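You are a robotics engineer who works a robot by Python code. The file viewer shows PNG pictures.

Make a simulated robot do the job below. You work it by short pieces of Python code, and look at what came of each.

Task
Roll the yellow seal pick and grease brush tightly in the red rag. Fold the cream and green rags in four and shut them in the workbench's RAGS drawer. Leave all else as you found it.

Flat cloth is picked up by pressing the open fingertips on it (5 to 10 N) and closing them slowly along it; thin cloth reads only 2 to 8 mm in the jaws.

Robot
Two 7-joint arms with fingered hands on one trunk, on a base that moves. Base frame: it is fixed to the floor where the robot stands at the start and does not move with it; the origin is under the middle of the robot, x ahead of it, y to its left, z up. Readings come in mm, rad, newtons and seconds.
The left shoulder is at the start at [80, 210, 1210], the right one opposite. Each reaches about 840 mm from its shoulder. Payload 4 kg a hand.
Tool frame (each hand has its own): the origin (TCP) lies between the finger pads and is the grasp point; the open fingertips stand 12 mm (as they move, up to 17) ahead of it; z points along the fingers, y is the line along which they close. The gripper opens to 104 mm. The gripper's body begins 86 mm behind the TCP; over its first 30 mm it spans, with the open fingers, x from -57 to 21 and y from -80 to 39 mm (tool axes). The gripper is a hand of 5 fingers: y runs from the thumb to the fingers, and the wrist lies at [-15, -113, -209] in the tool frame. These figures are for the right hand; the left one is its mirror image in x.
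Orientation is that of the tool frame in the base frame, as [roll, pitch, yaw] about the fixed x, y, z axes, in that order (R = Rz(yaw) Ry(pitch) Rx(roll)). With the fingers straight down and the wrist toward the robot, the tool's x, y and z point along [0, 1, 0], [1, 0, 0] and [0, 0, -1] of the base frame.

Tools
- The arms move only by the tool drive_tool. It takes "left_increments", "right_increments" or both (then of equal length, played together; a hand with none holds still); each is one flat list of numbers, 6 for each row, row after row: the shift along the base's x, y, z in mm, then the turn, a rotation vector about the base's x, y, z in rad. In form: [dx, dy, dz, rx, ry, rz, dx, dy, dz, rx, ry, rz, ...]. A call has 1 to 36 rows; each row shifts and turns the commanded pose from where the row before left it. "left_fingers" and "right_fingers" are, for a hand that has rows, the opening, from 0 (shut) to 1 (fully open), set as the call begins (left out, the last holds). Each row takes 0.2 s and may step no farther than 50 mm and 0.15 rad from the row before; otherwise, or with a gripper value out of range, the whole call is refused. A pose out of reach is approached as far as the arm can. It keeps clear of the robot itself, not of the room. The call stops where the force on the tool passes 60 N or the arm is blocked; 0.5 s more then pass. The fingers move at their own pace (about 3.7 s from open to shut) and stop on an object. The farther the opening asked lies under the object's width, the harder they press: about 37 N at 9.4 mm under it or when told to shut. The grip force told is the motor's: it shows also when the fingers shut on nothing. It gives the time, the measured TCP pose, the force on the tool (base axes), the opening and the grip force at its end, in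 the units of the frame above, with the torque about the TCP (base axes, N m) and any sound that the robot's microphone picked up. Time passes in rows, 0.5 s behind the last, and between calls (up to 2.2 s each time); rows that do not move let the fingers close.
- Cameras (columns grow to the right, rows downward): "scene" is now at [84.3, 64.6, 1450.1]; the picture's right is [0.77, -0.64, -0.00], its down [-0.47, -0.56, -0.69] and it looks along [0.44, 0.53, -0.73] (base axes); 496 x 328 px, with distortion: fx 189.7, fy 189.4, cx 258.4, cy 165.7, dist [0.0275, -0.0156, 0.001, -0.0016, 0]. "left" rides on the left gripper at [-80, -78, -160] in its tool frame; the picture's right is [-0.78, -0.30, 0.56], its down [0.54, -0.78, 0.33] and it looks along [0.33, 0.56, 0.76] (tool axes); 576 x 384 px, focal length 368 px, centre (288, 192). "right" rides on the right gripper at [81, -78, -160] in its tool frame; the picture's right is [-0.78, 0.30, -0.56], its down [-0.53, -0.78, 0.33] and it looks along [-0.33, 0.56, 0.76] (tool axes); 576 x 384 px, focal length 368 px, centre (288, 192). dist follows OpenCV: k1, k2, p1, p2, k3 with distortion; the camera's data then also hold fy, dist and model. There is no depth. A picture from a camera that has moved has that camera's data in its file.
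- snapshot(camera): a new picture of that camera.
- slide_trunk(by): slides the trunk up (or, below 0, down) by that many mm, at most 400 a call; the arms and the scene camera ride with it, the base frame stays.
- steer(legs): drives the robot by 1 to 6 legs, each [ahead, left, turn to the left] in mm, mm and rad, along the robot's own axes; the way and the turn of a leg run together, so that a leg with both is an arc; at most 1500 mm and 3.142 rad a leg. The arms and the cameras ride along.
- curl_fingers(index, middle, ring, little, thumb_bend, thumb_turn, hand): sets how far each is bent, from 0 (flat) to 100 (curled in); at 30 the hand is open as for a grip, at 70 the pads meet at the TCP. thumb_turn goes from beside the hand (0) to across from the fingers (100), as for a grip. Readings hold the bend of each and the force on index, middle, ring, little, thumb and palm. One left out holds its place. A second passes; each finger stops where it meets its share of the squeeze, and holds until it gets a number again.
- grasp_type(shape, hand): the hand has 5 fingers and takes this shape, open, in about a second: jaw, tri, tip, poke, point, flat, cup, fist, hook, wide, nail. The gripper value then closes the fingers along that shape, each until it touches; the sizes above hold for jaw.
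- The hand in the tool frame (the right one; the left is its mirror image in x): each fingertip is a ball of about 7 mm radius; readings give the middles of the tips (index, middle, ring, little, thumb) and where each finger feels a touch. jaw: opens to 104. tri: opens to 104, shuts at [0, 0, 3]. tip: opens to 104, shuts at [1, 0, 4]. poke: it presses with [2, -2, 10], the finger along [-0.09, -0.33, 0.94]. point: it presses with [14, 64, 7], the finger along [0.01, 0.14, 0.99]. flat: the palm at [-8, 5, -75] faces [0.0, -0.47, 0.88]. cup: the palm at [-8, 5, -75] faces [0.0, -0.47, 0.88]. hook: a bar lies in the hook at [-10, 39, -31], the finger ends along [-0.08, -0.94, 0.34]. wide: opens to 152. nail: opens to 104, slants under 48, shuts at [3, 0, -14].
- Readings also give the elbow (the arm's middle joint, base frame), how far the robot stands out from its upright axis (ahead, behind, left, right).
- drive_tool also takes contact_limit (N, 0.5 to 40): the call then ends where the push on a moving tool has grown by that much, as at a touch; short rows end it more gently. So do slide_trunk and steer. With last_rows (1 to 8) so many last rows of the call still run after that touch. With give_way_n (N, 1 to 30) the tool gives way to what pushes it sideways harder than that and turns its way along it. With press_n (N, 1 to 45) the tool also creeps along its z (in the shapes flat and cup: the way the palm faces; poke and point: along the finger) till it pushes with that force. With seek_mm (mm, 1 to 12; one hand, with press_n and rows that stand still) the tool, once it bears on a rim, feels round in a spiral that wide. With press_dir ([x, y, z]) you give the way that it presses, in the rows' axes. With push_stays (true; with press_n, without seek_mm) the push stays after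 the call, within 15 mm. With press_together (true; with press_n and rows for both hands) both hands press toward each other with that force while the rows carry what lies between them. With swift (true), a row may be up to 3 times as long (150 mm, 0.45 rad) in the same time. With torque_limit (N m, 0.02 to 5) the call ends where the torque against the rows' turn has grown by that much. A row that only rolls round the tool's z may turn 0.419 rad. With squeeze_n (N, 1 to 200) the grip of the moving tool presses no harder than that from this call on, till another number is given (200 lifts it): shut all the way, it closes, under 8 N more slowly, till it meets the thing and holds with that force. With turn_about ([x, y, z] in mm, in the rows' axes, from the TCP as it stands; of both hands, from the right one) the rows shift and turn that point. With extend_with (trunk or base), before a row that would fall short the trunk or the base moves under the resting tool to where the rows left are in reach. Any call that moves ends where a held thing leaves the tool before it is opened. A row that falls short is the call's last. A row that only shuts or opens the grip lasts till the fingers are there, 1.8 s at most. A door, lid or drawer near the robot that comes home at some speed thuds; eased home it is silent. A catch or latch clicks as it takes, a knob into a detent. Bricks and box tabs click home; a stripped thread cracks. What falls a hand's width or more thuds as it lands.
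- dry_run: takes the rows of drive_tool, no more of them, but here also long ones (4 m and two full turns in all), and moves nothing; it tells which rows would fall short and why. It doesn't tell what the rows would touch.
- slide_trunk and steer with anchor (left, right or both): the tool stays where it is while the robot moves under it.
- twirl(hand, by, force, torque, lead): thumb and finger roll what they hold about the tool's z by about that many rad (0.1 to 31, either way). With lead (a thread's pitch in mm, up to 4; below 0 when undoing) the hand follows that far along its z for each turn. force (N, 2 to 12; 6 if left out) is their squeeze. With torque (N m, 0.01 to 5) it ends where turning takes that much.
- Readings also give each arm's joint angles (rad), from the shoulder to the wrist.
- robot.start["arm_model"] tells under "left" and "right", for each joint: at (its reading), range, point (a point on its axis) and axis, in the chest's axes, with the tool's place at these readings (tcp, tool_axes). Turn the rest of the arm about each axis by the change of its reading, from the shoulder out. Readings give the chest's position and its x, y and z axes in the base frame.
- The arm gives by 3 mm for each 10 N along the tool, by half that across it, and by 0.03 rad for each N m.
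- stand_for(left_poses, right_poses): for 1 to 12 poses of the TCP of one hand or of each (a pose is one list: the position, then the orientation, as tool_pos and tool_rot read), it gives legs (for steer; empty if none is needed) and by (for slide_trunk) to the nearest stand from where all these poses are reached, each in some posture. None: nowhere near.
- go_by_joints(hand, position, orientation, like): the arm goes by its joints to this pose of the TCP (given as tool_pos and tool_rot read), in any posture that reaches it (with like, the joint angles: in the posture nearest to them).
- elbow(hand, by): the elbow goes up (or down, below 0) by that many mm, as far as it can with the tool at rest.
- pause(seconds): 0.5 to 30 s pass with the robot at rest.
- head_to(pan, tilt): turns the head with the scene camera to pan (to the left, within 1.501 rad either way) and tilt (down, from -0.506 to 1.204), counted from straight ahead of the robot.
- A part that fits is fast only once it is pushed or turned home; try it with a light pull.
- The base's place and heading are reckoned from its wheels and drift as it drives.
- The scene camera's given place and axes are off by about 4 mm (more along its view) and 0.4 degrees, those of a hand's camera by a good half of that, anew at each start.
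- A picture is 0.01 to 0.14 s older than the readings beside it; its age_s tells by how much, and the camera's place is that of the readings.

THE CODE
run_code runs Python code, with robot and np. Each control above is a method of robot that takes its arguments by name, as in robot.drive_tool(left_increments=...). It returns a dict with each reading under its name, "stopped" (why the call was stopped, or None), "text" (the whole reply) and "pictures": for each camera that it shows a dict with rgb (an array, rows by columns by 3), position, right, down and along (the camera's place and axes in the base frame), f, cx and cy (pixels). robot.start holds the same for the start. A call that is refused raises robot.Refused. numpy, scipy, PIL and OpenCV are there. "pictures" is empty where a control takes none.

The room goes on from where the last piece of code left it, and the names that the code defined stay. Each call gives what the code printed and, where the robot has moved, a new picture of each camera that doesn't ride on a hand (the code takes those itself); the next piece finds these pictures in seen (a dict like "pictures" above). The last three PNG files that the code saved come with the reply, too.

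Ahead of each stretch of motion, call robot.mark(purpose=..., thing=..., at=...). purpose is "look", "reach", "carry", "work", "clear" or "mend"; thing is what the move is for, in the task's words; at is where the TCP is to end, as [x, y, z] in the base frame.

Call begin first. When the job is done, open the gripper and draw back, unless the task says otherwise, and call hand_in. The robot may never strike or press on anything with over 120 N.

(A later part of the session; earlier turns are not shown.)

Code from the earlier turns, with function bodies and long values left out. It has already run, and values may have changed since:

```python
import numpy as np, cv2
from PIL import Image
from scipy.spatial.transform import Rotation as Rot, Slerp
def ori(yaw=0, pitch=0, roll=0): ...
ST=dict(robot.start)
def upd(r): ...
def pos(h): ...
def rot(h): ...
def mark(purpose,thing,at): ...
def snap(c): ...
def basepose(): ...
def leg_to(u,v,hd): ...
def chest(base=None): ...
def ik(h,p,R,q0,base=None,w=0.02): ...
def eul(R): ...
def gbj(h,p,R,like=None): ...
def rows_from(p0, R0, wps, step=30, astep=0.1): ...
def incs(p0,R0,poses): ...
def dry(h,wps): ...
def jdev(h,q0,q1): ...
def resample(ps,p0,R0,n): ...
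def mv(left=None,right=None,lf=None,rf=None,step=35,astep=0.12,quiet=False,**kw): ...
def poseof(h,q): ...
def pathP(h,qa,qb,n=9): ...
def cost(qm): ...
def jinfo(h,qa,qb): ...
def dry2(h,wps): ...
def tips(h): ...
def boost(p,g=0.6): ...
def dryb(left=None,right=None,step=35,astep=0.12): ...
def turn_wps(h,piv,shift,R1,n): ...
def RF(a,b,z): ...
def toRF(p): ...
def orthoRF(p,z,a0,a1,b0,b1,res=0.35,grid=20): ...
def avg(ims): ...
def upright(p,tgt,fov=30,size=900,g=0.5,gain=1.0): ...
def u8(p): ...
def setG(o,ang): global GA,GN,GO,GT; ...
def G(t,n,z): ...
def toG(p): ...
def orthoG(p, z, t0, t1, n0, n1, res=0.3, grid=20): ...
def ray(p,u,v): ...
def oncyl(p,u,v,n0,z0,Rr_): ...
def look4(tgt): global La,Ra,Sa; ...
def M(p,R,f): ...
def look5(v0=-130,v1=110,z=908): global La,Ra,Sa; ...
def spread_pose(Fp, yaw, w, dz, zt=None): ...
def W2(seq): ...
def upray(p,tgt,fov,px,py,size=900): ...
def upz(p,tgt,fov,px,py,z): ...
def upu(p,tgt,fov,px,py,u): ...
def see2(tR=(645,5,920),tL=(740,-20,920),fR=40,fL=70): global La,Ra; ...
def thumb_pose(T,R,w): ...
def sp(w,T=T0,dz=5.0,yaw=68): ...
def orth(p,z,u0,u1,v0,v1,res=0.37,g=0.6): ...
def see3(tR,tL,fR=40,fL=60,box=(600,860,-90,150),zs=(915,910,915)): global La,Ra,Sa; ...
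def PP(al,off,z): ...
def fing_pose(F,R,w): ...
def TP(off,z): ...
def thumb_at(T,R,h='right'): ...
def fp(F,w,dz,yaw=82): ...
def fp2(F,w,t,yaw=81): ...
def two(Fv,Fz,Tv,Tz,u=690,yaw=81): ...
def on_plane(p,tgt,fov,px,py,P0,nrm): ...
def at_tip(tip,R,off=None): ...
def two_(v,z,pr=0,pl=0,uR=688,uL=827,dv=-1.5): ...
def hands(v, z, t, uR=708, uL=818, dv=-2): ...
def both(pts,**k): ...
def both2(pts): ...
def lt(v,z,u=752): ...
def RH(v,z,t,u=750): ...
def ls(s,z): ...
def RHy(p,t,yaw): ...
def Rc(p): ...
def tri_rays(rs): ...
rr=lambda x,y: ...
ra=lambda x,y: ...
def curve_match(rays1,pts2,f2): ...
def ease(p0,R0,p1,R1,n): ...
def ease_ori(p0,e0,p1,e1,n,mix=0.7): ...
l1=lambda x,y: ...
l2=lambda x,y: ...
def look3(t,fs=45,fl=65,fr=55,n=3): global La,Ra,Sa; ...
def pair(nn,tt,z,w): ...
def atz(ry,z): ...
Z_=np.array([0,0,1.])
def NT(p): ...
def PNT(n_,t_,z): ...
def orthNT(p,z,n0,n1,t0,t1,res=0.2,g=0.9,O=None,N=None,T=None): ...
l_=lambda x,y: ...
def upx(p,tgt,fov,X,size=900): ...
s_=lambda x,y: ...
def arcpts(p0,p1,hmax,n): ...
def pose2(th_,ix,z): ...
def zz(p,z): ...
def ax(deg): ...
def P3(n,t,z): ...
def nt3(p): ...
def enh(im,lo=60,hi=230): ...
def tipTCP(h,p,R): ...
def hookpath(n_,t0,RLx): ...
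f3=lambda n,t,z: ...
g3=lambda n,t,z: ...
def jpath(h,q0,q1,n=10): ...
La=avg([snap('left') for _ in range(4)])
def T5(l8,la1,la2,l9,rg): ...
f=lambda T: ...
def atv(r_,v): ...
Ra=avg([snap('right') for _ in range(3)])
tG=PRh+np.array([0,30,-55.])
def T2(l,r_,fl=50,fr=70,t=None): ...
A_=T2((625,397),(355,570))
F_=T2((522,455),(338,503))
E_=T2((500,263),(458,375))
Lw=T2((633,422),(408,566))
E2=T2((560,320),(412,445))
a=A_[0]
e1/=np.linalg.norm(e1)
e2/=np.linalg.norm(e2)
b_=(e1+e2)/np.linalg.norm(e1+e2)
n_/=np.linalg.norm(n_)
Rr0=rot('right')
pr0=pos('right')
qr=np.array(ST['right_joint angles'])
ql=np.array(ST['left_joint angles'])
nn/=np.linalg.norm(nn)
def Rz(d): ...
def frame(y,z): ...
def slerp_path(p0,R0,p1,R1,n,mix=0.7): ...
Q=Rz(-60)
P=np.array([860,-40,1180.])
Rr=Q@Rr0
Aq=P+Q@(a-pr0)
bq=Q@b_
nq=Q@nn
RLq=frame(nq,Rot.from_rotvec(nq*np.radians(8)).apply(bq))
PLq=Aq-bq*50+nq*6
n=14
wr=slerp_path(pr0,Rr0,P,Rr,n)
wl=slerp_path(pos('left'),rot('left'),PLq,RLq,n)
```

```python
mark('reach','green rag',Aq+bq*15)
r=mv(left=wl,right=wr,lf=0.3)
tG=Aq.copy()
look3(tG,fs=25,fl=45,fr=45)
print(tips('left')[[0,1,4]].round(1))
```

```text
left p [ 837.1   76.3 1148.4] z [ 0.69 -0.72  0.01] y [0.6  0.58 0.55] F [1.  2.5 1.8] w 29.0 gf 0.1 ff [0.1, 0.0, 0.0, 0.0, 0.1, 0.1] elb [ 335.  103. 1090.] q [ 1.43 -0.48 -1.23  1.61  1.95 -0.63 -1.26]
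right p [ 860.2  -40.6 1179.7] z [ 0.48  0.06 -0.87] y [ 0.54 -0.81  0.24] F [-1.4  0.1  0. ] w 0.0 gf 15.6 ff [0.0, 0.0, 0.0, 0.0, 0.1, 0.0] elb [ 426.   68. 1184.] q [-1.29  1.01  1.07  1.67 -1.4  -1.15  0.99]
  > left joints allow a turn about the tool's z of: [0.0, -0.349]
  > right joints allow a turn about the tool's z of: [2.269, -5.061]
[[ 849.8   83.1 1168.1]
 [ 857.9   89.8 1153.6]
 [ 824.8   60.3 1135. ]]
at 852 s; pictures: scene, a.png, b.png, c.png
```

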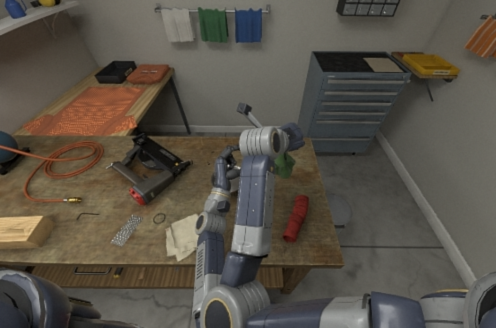

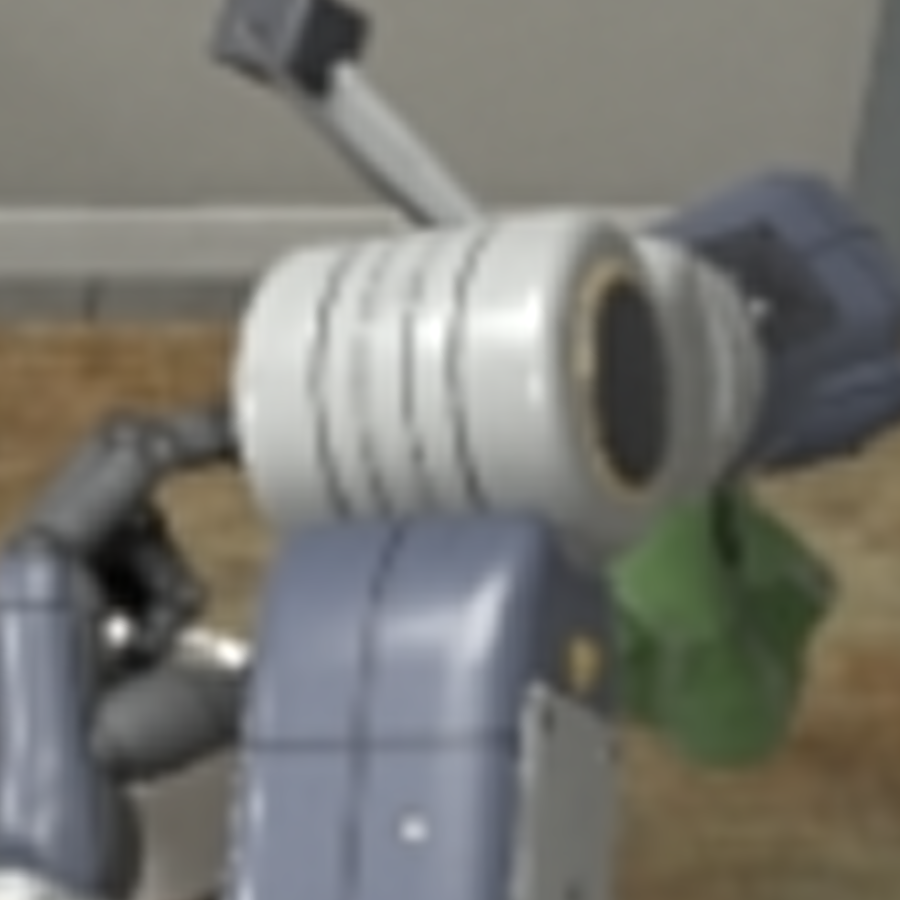

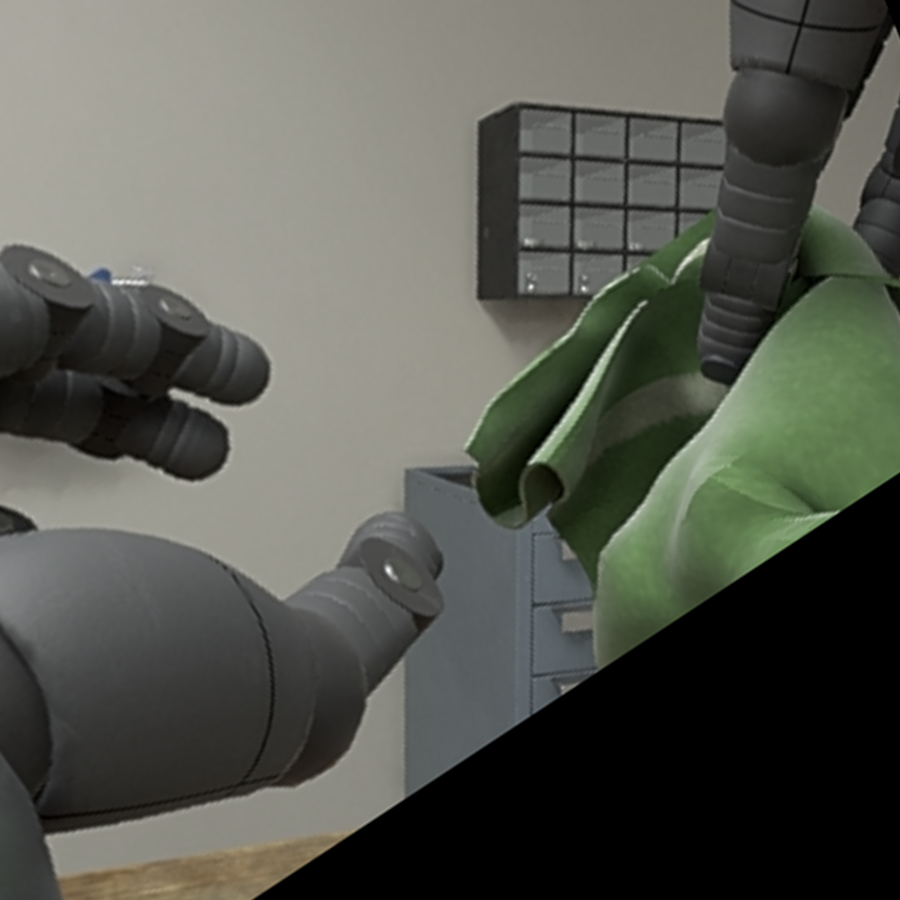

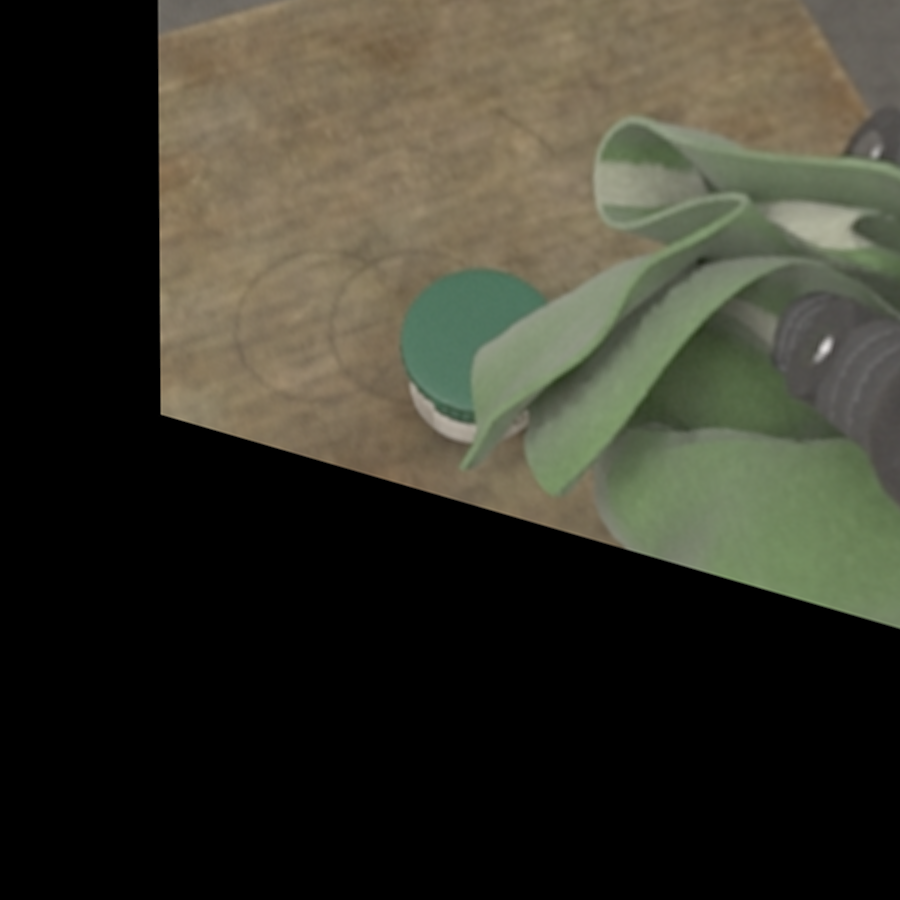

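```python
A_=T2((466,450),(462,468),45,45); S_=T2((548,470),(556,492),45,45); F_=T2((508,527),(474,358),45,45); E_=T2((600,293),(628,295),45,45); S2=T2((645,302),(660,350),45,45)
print(A_,S_,F_,E_,S2)
a=A_[0]; RL=rot('left')
for nm,X in (('S',S_),('F',F_),('E',E_),('S2',S2)): print(nm,((X[0]-a)@RL).round(1))
print('tips',((tips('left')[[0,1,4]]-a)@RL).round(1))
```

```text
(array([ 860.3,   33. , 1150.9]), [0.6, 0.6]) (array([ 851.3,   18. , 1147. ]), [0.5, 0.5]) (array([ 888.3,   15.3, 1129.2]), [4.6, 4.6]) (array([ 866.1,    0.9, 1184.4]), [2.8, 2.8]) (array([ 855.6,   -2.4, 1181.7]), [4.6, 4.6])
S [ -5.9 -16.3   4.6]
F [22.8 -5.3 32. ]
E [-37.7   3.1  27.5]
S2 [-40.8  -6.6  22.6]
tips [[  0.   32.2 -43.3]
 [ 17.9  33.  -42.7]
 [  9.3 -14.2 -44.4]]
at 852 s; pictures: none, as the robot has not moved
```

```python
def Lthumb(x,y,z,w): return thumb_pose(a+RL@np.array([x,y,z]),RL,w)
w_=21
wl=[(Lthumb(-2,-6,-18,w_),RL,3),(Lthumb(-2,-6,-2,w_),RL,3),(Lthumb(-2,-7,16,w_),RL,4)]
dryb(left=wl)
r=mv(left=wl,lf=w_/104)
print('tips',((tips('left')[[0,1,4]]-a)@RL).round(1))
look3(a+RL[:,2]*10,fs=25,fl=35,fr=40)
```

```text
10 ['every row is in reach']
left p [ 874.9   29.5 1158.3] z [ 0.69 -0.72  0.01] y [0.6  0.58 0.55] F [1.8 1.4 1.7] w 21.8 gf 0.1 ff [0.1, 0.0, 0.0, 0.1, 0.0, 0.0] elb [ 365.  121. 1078.] q [ 1.66 -0.43 -1.66  1.48  2.23 -0.44 -1.52]
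  > left joints allow a turn about the tool's z of: [0.0, -1.047]
tips [[-11.2  27.6  15.9]
 [  7.7  28.6  16.8]
 [ -1.7  -9.   15.5]]
at 854 s; pictures: scene, a.png, b.png, c.png
```

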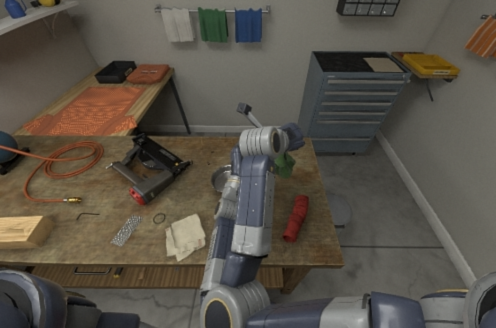

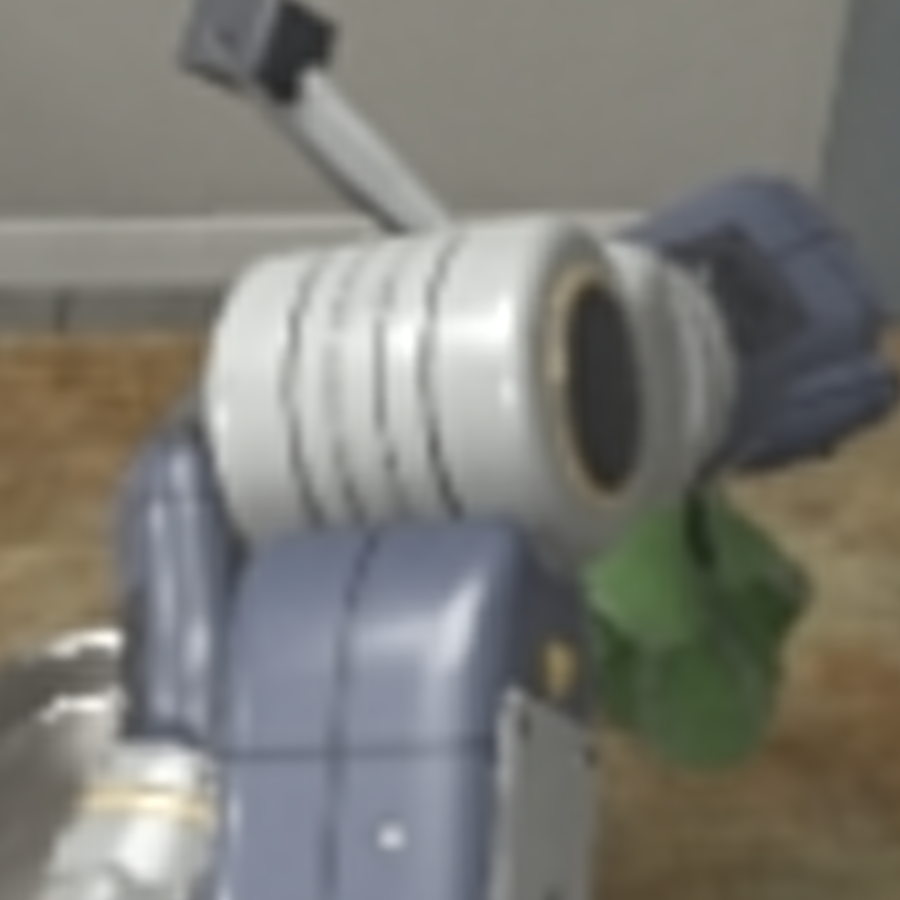

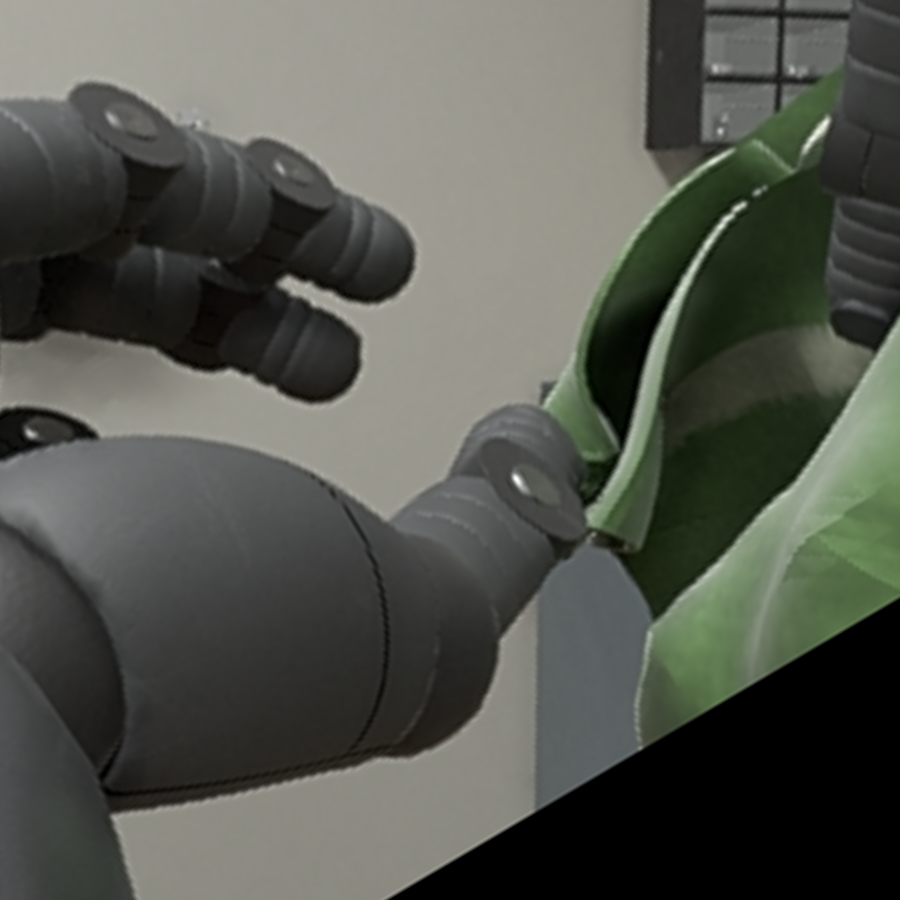

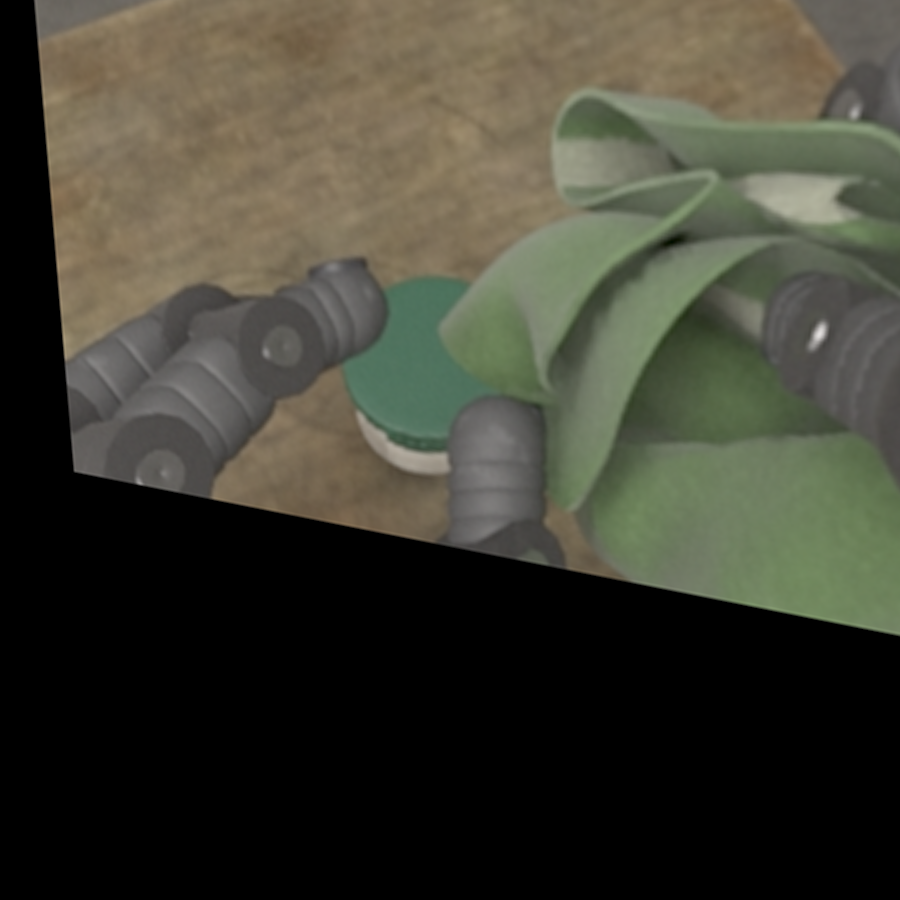

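```python
mark('mend','green rag',Lthumb(-2,-2,-20,w_))
r=mv(left=[(Lthumb(-2,-2,2,w_),RL,2),(Lthumb(-2,0,-22,w_),RL,3)])
tG=a.copy(); look3(tG,fs=25,fl=35,fr=40)
```

```text
left p [ 852.5   61.7 1162.8] z [ 0.69 -0.72  0.01] y [0.6  0.58 0.55] F [-0.1  2.   3.2] w 21.8 gf 0.1 ff [0.1, 0.1, 0.0, 0.1, 0.0, 0.1] elb [ 344.  151. 1068.] q [ 1.46 -0.32 -1.49  1.6   2.26 -0.41 -1.45]
  > left joints allow a turn about the tool's z of: [0.524, -0.873]
at 856 s; pictures: scene, a.png, b.png, c.png
```

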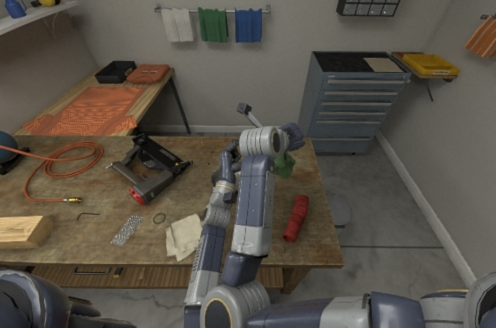

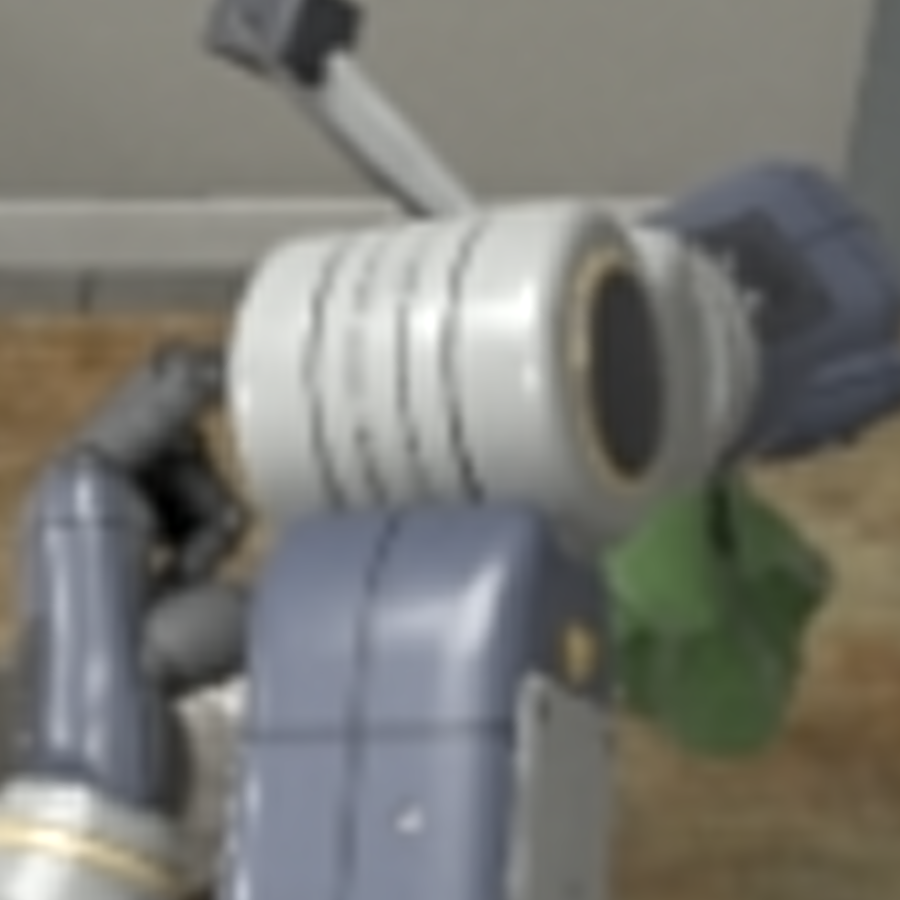

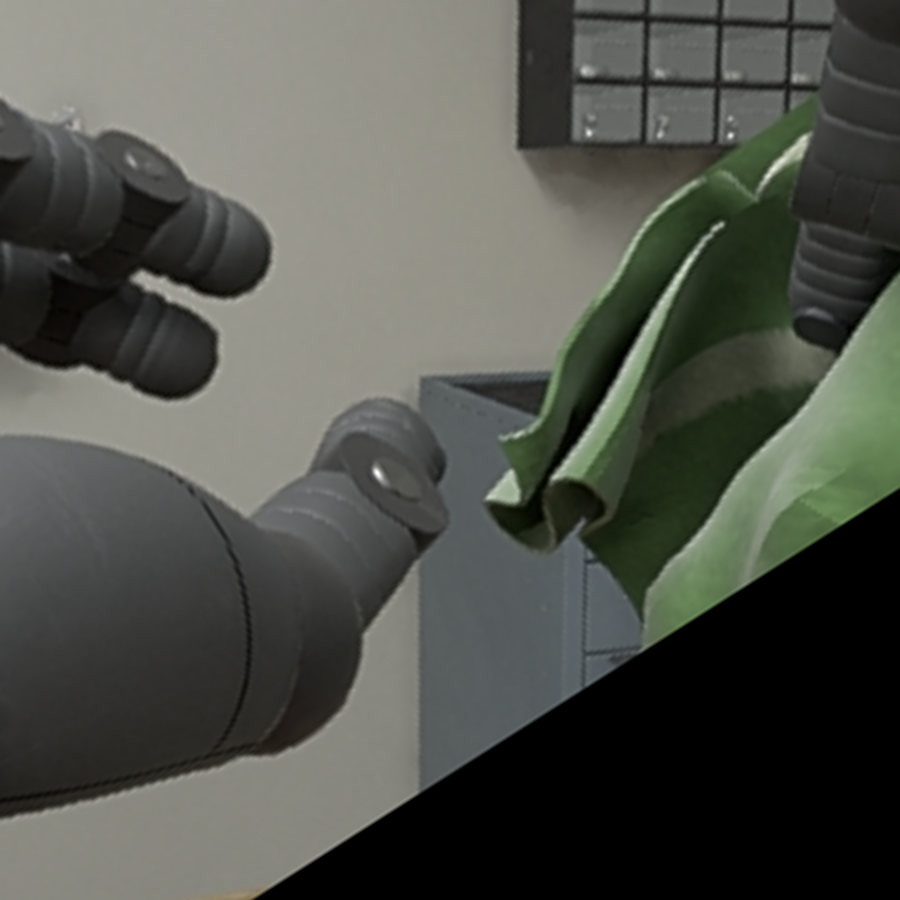

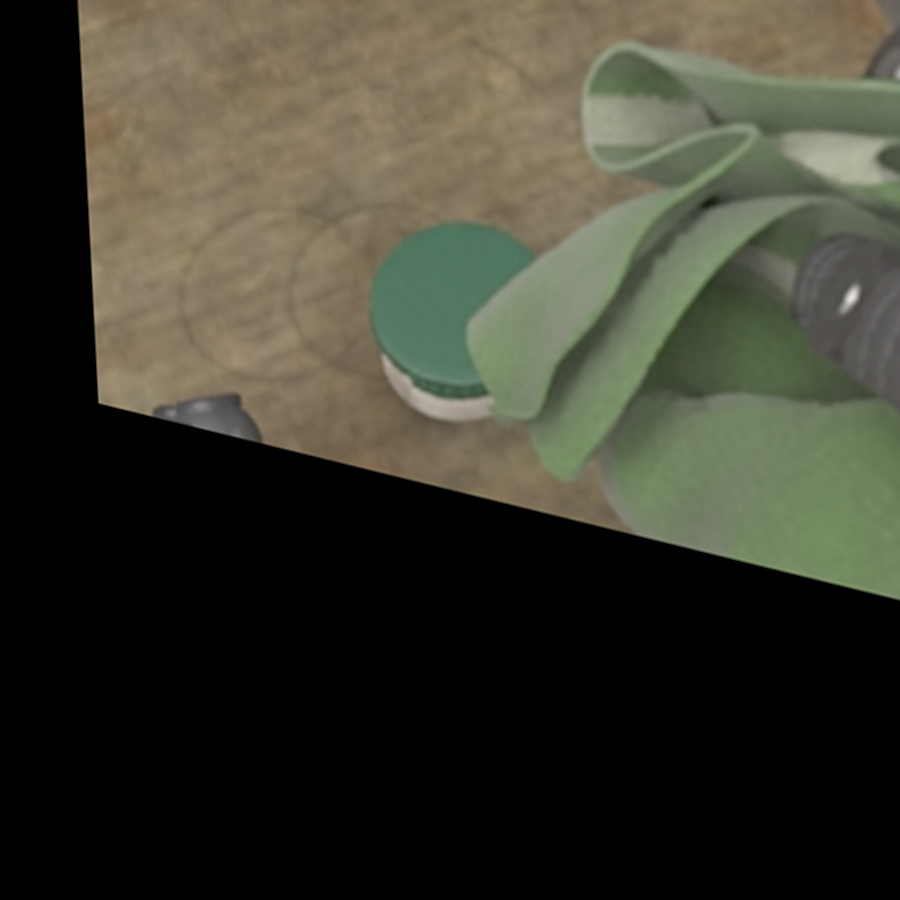

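```python
A_=T2((499,437),(493,415),35,40); K_=T2((537,432),(535,415),35,40); S_=T2((575,482),(566,480),35,40); F_=T2((485,500),(469,335),35,40); E_=T2((640,225),(625,265),35,40); M_=T2((560,355),(560,360),35,40)
for nm,X in (('A',A_),('kink',K_),('S',S_),('F',F_),('E',E_),('M',M_)): print(nm,((X[0]-a)@RL).round(1),X[1])
Image.fromarray(cv2.resize(La['rgb'].astype(np.uint8),None,fx=2,fy=2,interpolation=cv2.INTER_CUBIC)).save('a.png')
Image.fromarray(cv2.resize(Ra['rgb'].astype(np.uint8),None,fx=2,fy=2,interpolation=cv2.INTER_CUBIC)).save('b.png')
```

```text
A [-3.2 -3.1  7.9] [0.1, 0.1]
kink [-7.1 -7.4 10. ] [0.3, 0.3]
S [ -6.8 -17.8   3.9] [0.1, 0.1]
F [15.  -1.4 25.7] [0.5, 0.5]
E [-36.9   2.5  24.9] [2.1, 2.1]
M [-17.2  -2.4  15.5] [0.2, 0.2]
at 856 s; pictures: a.png, b.png
```

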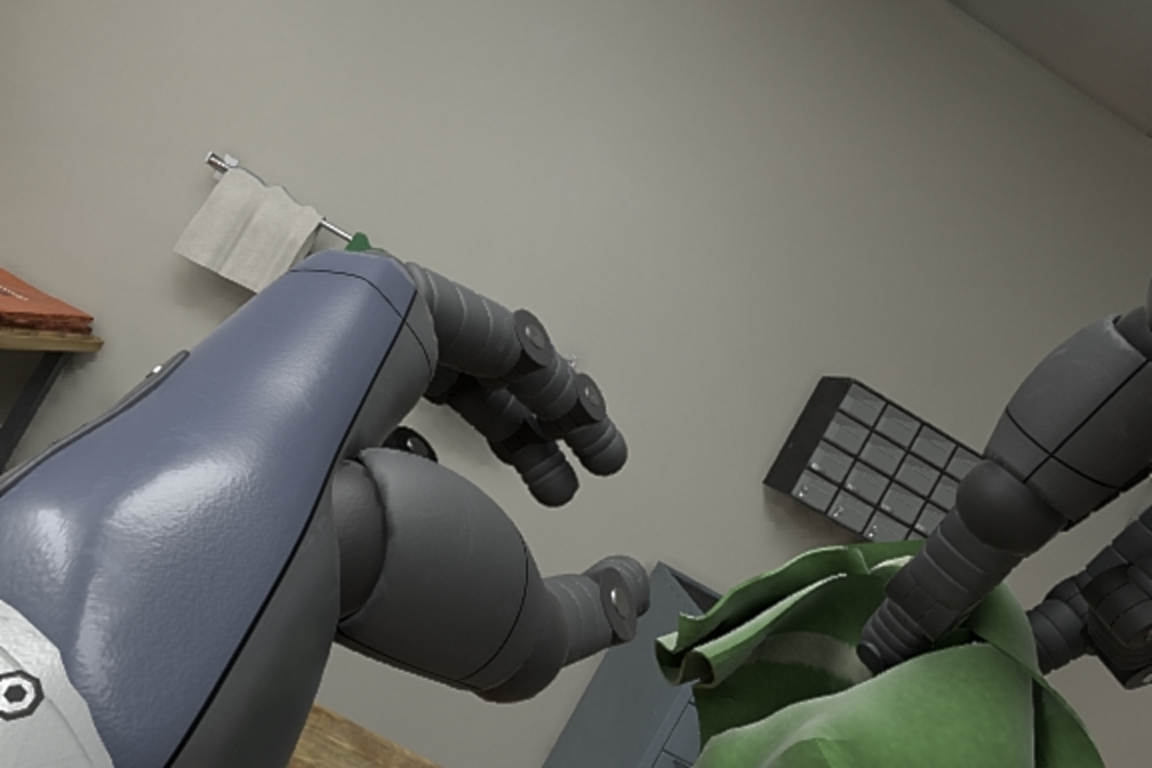

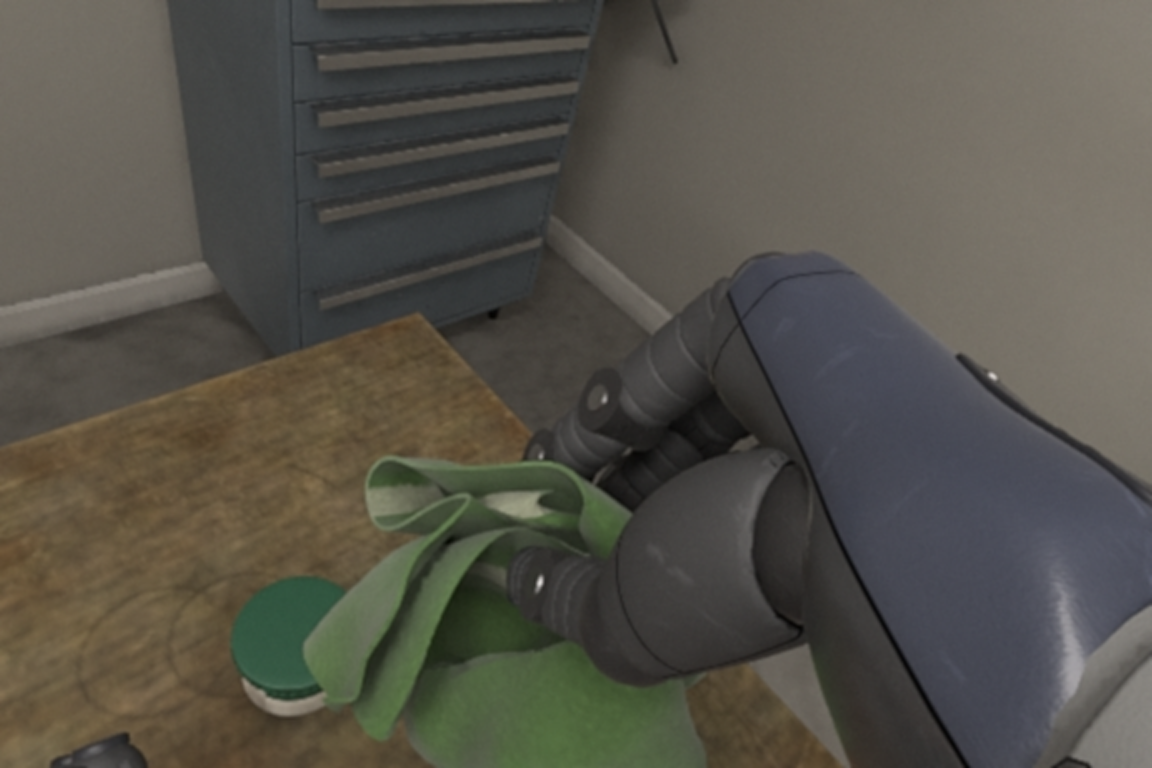

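```python
pr0=pos('right'); Rr0=rot('right'); pl0=pos('left')
PR=np.array([850,-40,1230.]); Rr=Rz(20)@Rr0
PL=np.array([770,130,1090.]); RLn=ori(5,5,-80)
n=10
wr=slerp_path(pr0,Rr0,PR,Rr,n); wl=slerp_path(pl0,rot('left'),PL,RLn,n)
dryb(left=wl,right=wr)
```

```text
10 ['every row is in reach']
at 856 s; pictures: scene
```

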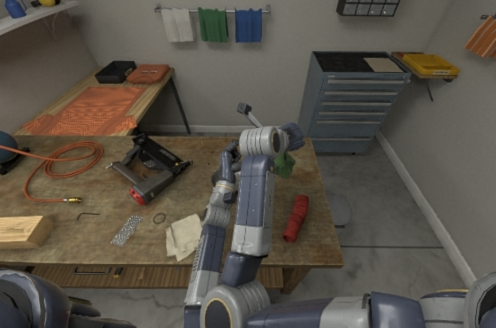

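```python
mark('reach','green rag',np.array([800,-40,1100.]))
r=mv(left=wl,right=wr,lf=0.35)
tG=PR+np.array([-10,0,-80.])
look3(tG,fs=25,fl=40,fr=70)
```

```text
left p [ 770.3  129.5 1089.7] z [ 0.17 -0.97 -0.17] y [0.98 0.17 0.02] F [-1.2  2.   0.8] w 36.4 gf 0.0 ff [0.0, 0.0, 0.1, 0.0, 0.1, 0.1] elb [ 340.  222. 1054.] q [ 0.84 -0.08 -0.53  1.76  1.32 -1.08  0.09]
right p [ 850.   -39.3 1230.3] z [ 0.42  0.23 -0.88] y [ 0.78 -0.58  0.23] F [-0.5 -0.6 -0.2] w 0.0 gf 14.5 ff [0.0, 0.0, 0.0, 0.0, 0.1, 0.0] elb [ 444.   81. 1213.] q [-1.24  1.12  1.06  1.87 -1.04 -1.19  0.35]
  > left joints allow a turn about the tool's z of: [2.793, -2.967]
  > right joints allow a turn about the tool's z of: [2.793, -4.538]
at 859 s; pictures: scene, a.png, b.png, c.png
```

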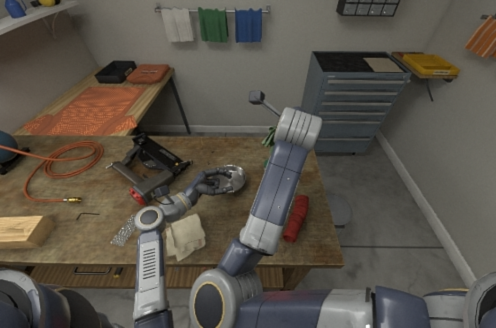

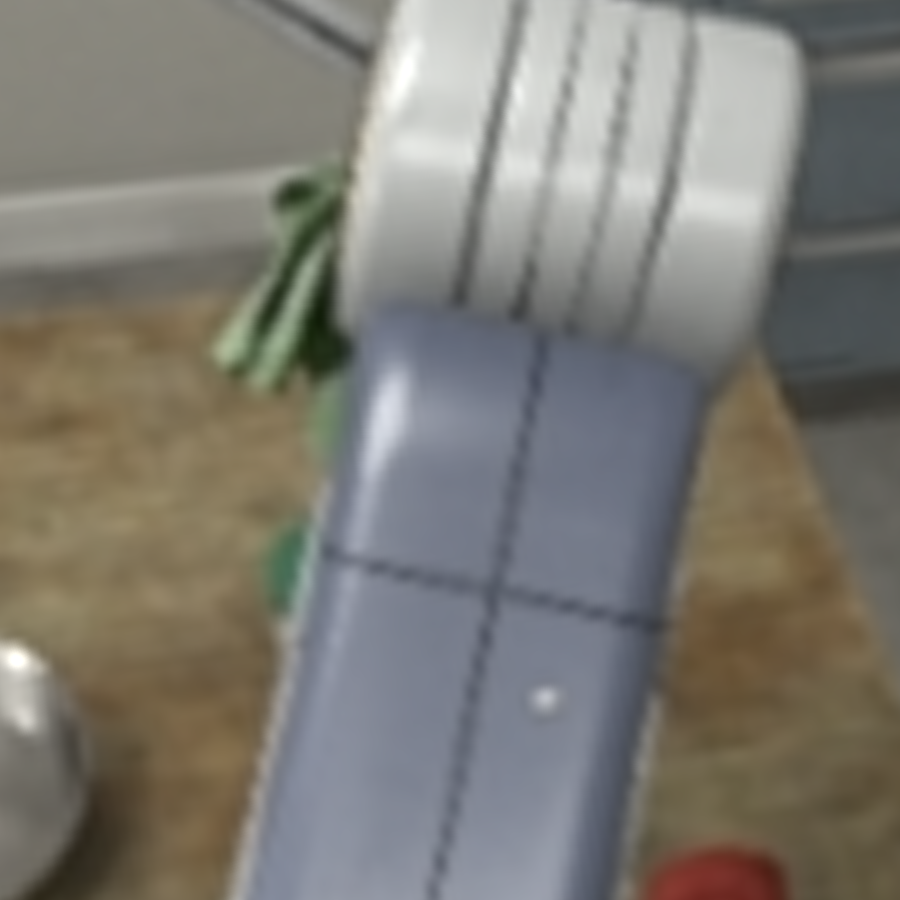

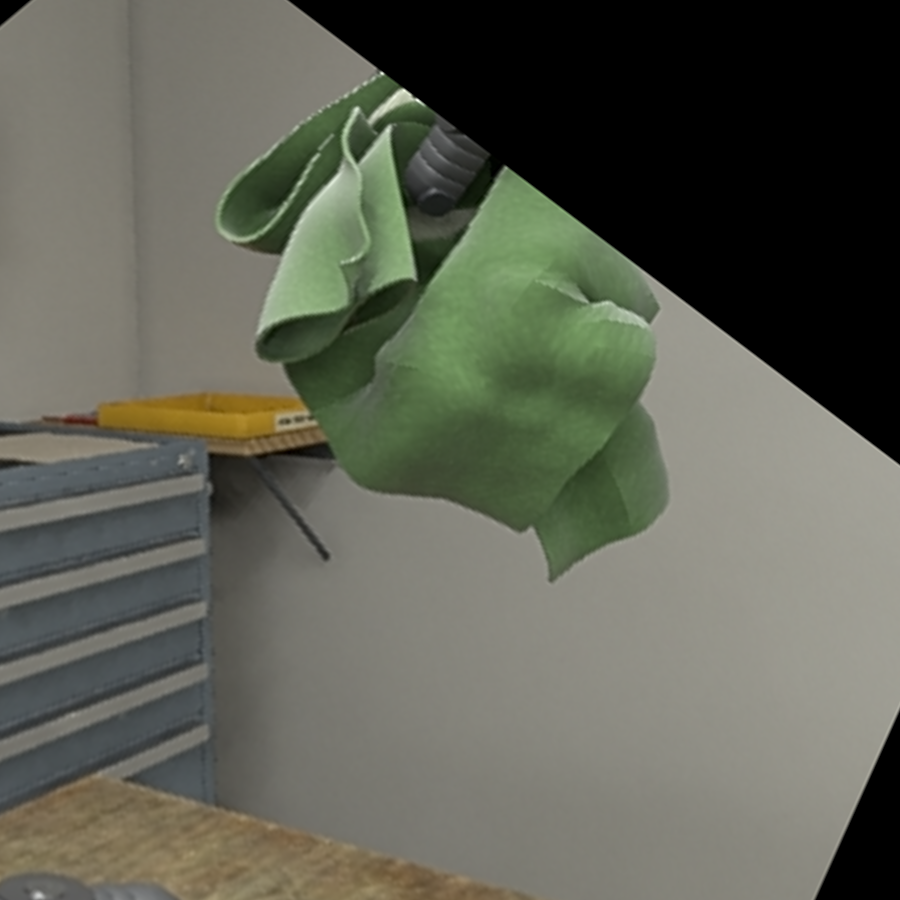

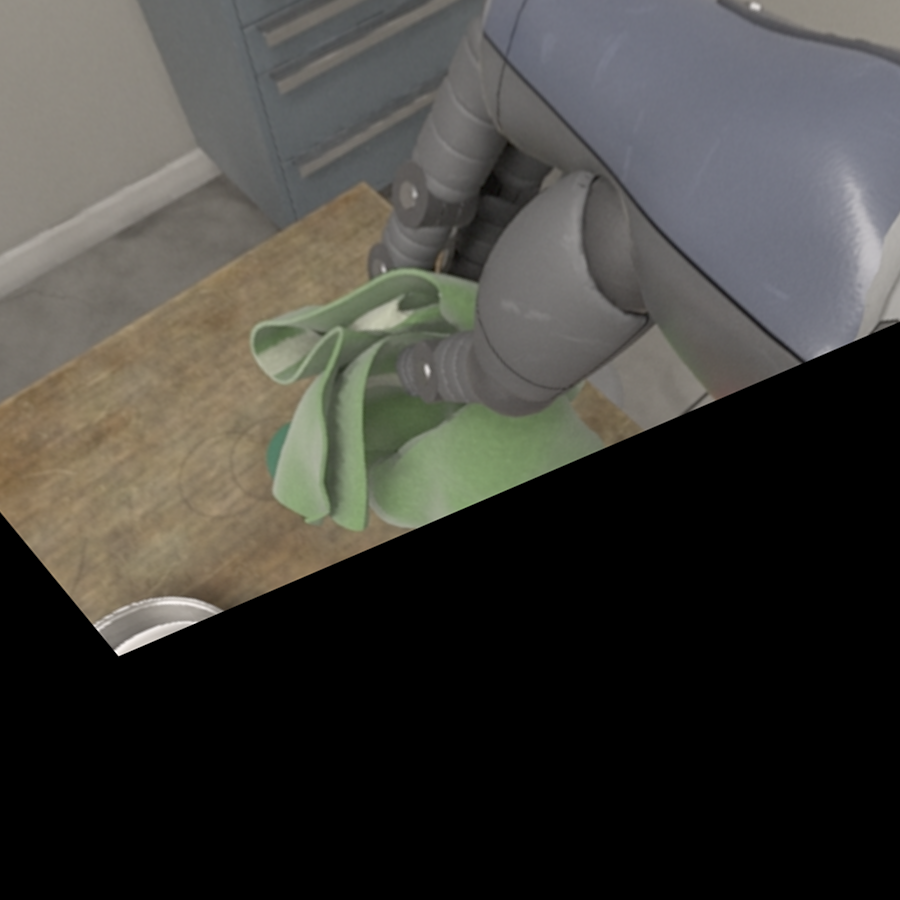

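```python
Lold={'position':np.array([770.4,190.3,1114.8])+ori(-10,5,-70)@np.array([-80,-78,-160.])}
tGo=np.array([800,0,1145.]); pRo=np.array([798.9,-29.7,1200.9]); RRo=ori(10,15,25)
Q=rot('right')@RRo.T; print(Rot.from_matrix(Q).as_rotvec(degrees=True).round(1))
def oldray(px):
    o,d=upray(Lold,tGo,50,*px,900); return pos('right')+Q@(o-pRo),Q@d
def TO(po,pn): return tri_rays([oldray(po),upray(La,tG,40,*pn,900)])
print('tail',TO((557,554),(551,581)))
print('lobe tip',TO((521,527),(525,531)),TO((545,525),(525,531)))
print('F',TO((522,455),(262,355)))
print('S',TO((633,422),(416,280)))
print('tail left',TO((553,530),(534,526)),'tail right',TO((563,530),(630,535)),TO((590,505),(668,497)))
Image.fromarray(upright(La,TO((557,554),(551,581))[0]+Z_*20,16,900,0.8)).save('a.png')
```

```text
[ -0.1   0.4 -39.9]
tail (array([ 809.1,  -42. , 1115.3]), [0.3, 0.3])
lobe tip (array([ 821.9,  -51.3, 1126.2]), [0.4, 0.4]) (array([ 816.2,  -40.5, 1129.3]), [0.3, 0.3])
F (array([ 858.4,   18.7, 1179.8]), [1.0, 1.0])
S (array([ 815.4,   19.2, 1192.7]), [4.3, 4.3])
tail left (array([ 813.3,  -38.7, 1129.4]), [1.6, 1.6]) tail right (array([ 795.5,  -61.2, 1122. ]), [4.5, 4.5]) (array([ 783.7,  -58.4, 1133.8]), [5.1, 5.1])
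at 859 s; pictures: a.png
```

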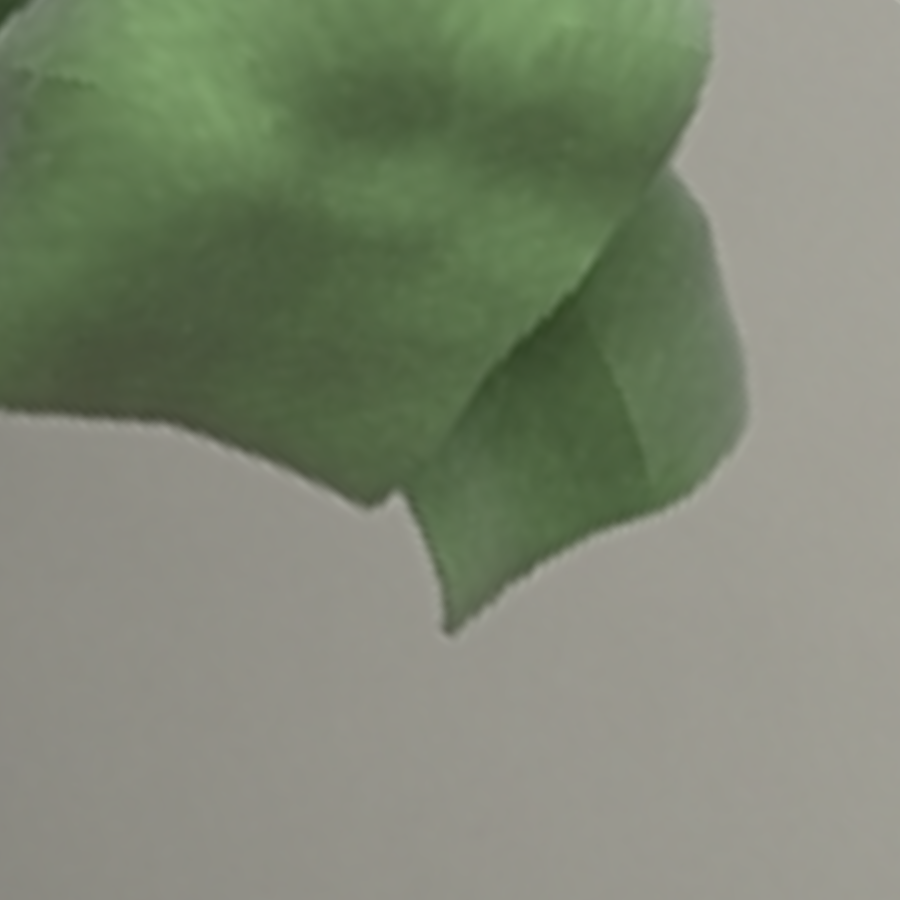

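```python
Tl=np.array([809.1,-42,1115.3]); Lprev=La; tGprev=tG.copy(); pRp=pos('right'); RRp=rot('right')
h0=np.array([-0.42,-0.907,0]); n0=np.array([0.907,-0.42,0])
ql=np.array(ST['left_joint angles']); qr=np.array(ST['right_joint angles'])
for psi in (25,45,60):
  for P in ([840,-30,1270],[860,0,1270]):
    Q=Rz(psi); Tq=np.array(P)+Q@(Tl-pRp); q,i=ik('right',P,Q@RRp,qr); print(psi,P,Tq.round(),i['marg'],i['elb'],i['wr'])
    for el in (30,45):
        z=Q@(h0*np.cos(np.radians(el))+Z_*np.sin(np.radians(el))); RLq=frame(Q@n0,z); q,i=ik('left',Tq+z*13,RLq,ql); print('    ',el,q.round(2),i)
```

```text
25 [840, -30, 1270] [ 804.  -50. 1155.] 0.52 [ 499.   79. 1253.] [ 670. -102. 1421.]
     30 [-0.15  0.21 -0.31  1.27  2.56 -0.65 -0.53] {'err': 0.0, 'rerr': 0.001, 'marg': 0.3, 'elb': array([ 420.,  243., 1055.]), 'wr': array([ 690.,  112., 1044.])}
     45 [-0.58  0.27  0.14  1.06  2.79 -0.89 -0.65] {'err': 0.0, 'rerr': 0.001, 'marg': 0.08, 'elb': array([ 424.,  208., 1057.]), 'wr': array([ 690.,   78., 1006.])}
25 [860, 0, 1270] [ 824.  -20. 1155.] 0.6 [ 494.   81. 1254.] [ 690.  -72. 1421.]
     30 [-0.05  0.25 -0.33  1.23  2.48 -0.71 -0.42] {'err': 0.0, 'rerr': 0.001, 'marg': 0.38, 'elb': array([ 429.,  248., 1056.]), 'wr': array([ 710.,  142., 1044.])}
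     45 [-0.43  0.29  0.06  1.04  2.73 -0.92 -0.56] {'err': 0.0, 'rerr': 0.001, 'marg': 0.13, 'elb': array([ 434.,  215., 1059.]), 'wr': array([ 710.,  108., 1006.])}
45 [840, -30, 1270] [ 813.  -61. 1155.] 0.28 [ 546.   62. 1288.] [ 705. -156. 1422.]
     30 [-1.39  0.3   1.05  1.29  2.68 -0.55 -1.02] {'err': 0.0, 'rerr': 0.001, 'marg': 0.18, 'elb': array([ 371.,  162., 1062.]), 'wr': array([ 651.,   53., 1044.])}
     45 [-0.05  0.42 -1.    1.03  0.85  1.01  1.54] {'err': 0.0, 'rerr': 0.001, 'marg': 1.0, 'elb': array([ 486.,  255., 1073.]), 'wr': array([ 662.,   20., 1006.])}
45 [860, 0, 1270] [ 833.  -31. 1155.] 0.37 [ 540.   63. 1279.] [ 725. -126. 1422.]
     30 [-0.97  0.22  0.6   1.28  2.82 -0.53 -1.02] {'err': 0.0, 'rerr': 0.002, 'marg': 0.04, 'elb': array([ 393.,  197., 1055.]), 'wr': array([ 671.,   83., 1044.])}
     45 [-1.15  0.4   0.97  1.03  2.72 -0.89 -0.94] {'err': 0.0, 'rerr': 0.001, 'marg': 0.14, 'elb': array([ 403.,  139., 1071.]), 'wr': array([ 682.,   50., 1006.])}
60 [840, -30, 1270] [ 822.  -67. 1155.] 0.15 [ 574.   48. 1336.] [ 742. -186. 1422.]
     30 [-0.17  0.33 -0.82  1.21  1.11  0.86  0.93] {'err': 0.0, 'rerr': 0.001, 'marg': 1.15, 'elb': array([ 460.,  244., 1064.]), 'wr': array([ 636.,    1., 1044.])}
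     45 [-0.35  0.46 -0.77  0.91  1.04  1.19  1.26] {'err': 0.0, 'rerr': 0.001, 'marg': 0.82, 'elb': array([ 493.,  216., 1077.]), 'wr': array([ 655.,  -27., 1006.])}
60 [860, 0, 1270] [ 842.  -37. 1155.] 0.22 [ 571.   48. 1312.] [ 762. -156. 1422.]
     30 [-0.04  0.32 -0.85  1.22  1.05  0.79  1.01] {'err': 0.0, 'rerr': 0.001, 'marg': 1.19, 'elb': array([ 457.,  256., 1063.]), 'wr': array([ 656.,   31., 1044.])}
     45 [-0.23  0.45 -0.81  0.93  0.99  1.14  1.33] {'err': 0.0, 'rerr': 0.001, 'marg': 0.87, 'elb': array([ 493.,  231., 1076.]), 'wr': array([ 675.,    3., 1006.])}
at 859 s; pictures: none, as the robot has not moved
```

```python
Q=Rz(20); P=np.array([850,-10,1270.]); Tq=P+Q@(Tl-pRp); el=np.radians(35)
zq=Q@(h0*np.cos(el)+Z_*np.sin(el)); RLq=frame(Q@n0,zq); PLq=Tq-zq*50
n=12
wr=slerp_path(pRp,RRp,P,Q@RRp,n); wl=slerp_path(pos('left'),rot('left'),PLq,RLq,n)
dryb(left=wl,right=wr)
r=mv(left=wl,right=wr,lf=0.35)
tG=Tq+Z_*15
look3(tG,fs=20,fl=35,fr=70)
```

```text
12 ['every row is in reach']
left p [ 815.8   14.5 1126.1] z [-0.07 -0.82  0.57] y [ 1.   -0.09 -0.  ] F [-0.3  1.9 -1.7] w 36.4 gf 0.0 ff [0.0, 0.1, 0.1, 0.0, 0.0, 0.0] elb [ 434.  276. 1059.] q [ 0.29  0.28 -0.66  1.07  2.64 -0.96 -0.43]
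right p [ 850.5  -10.9 1269.5] z [ 0.33  0.36 -0.88] y [ 0.93 -0.28  0.23] F [-1.1 -0.7 -1.4] w 0.0 gf 15.0 ff [0.0, 0.1, 0.0, 0.0, 0.0, 0.0] elb [ 479.   87. 1249.] q [-1.13  1.26  1.03  1.87 -0.78 -1.38 -0.07]
  > left joints allow a turn about the tool's z of: [0.873, -2.269]
  > right joints allow a turn about the tool's z of: [1.92, -1.396]
at 862 s; pictures: scene, a.png, b.png, c.png
```

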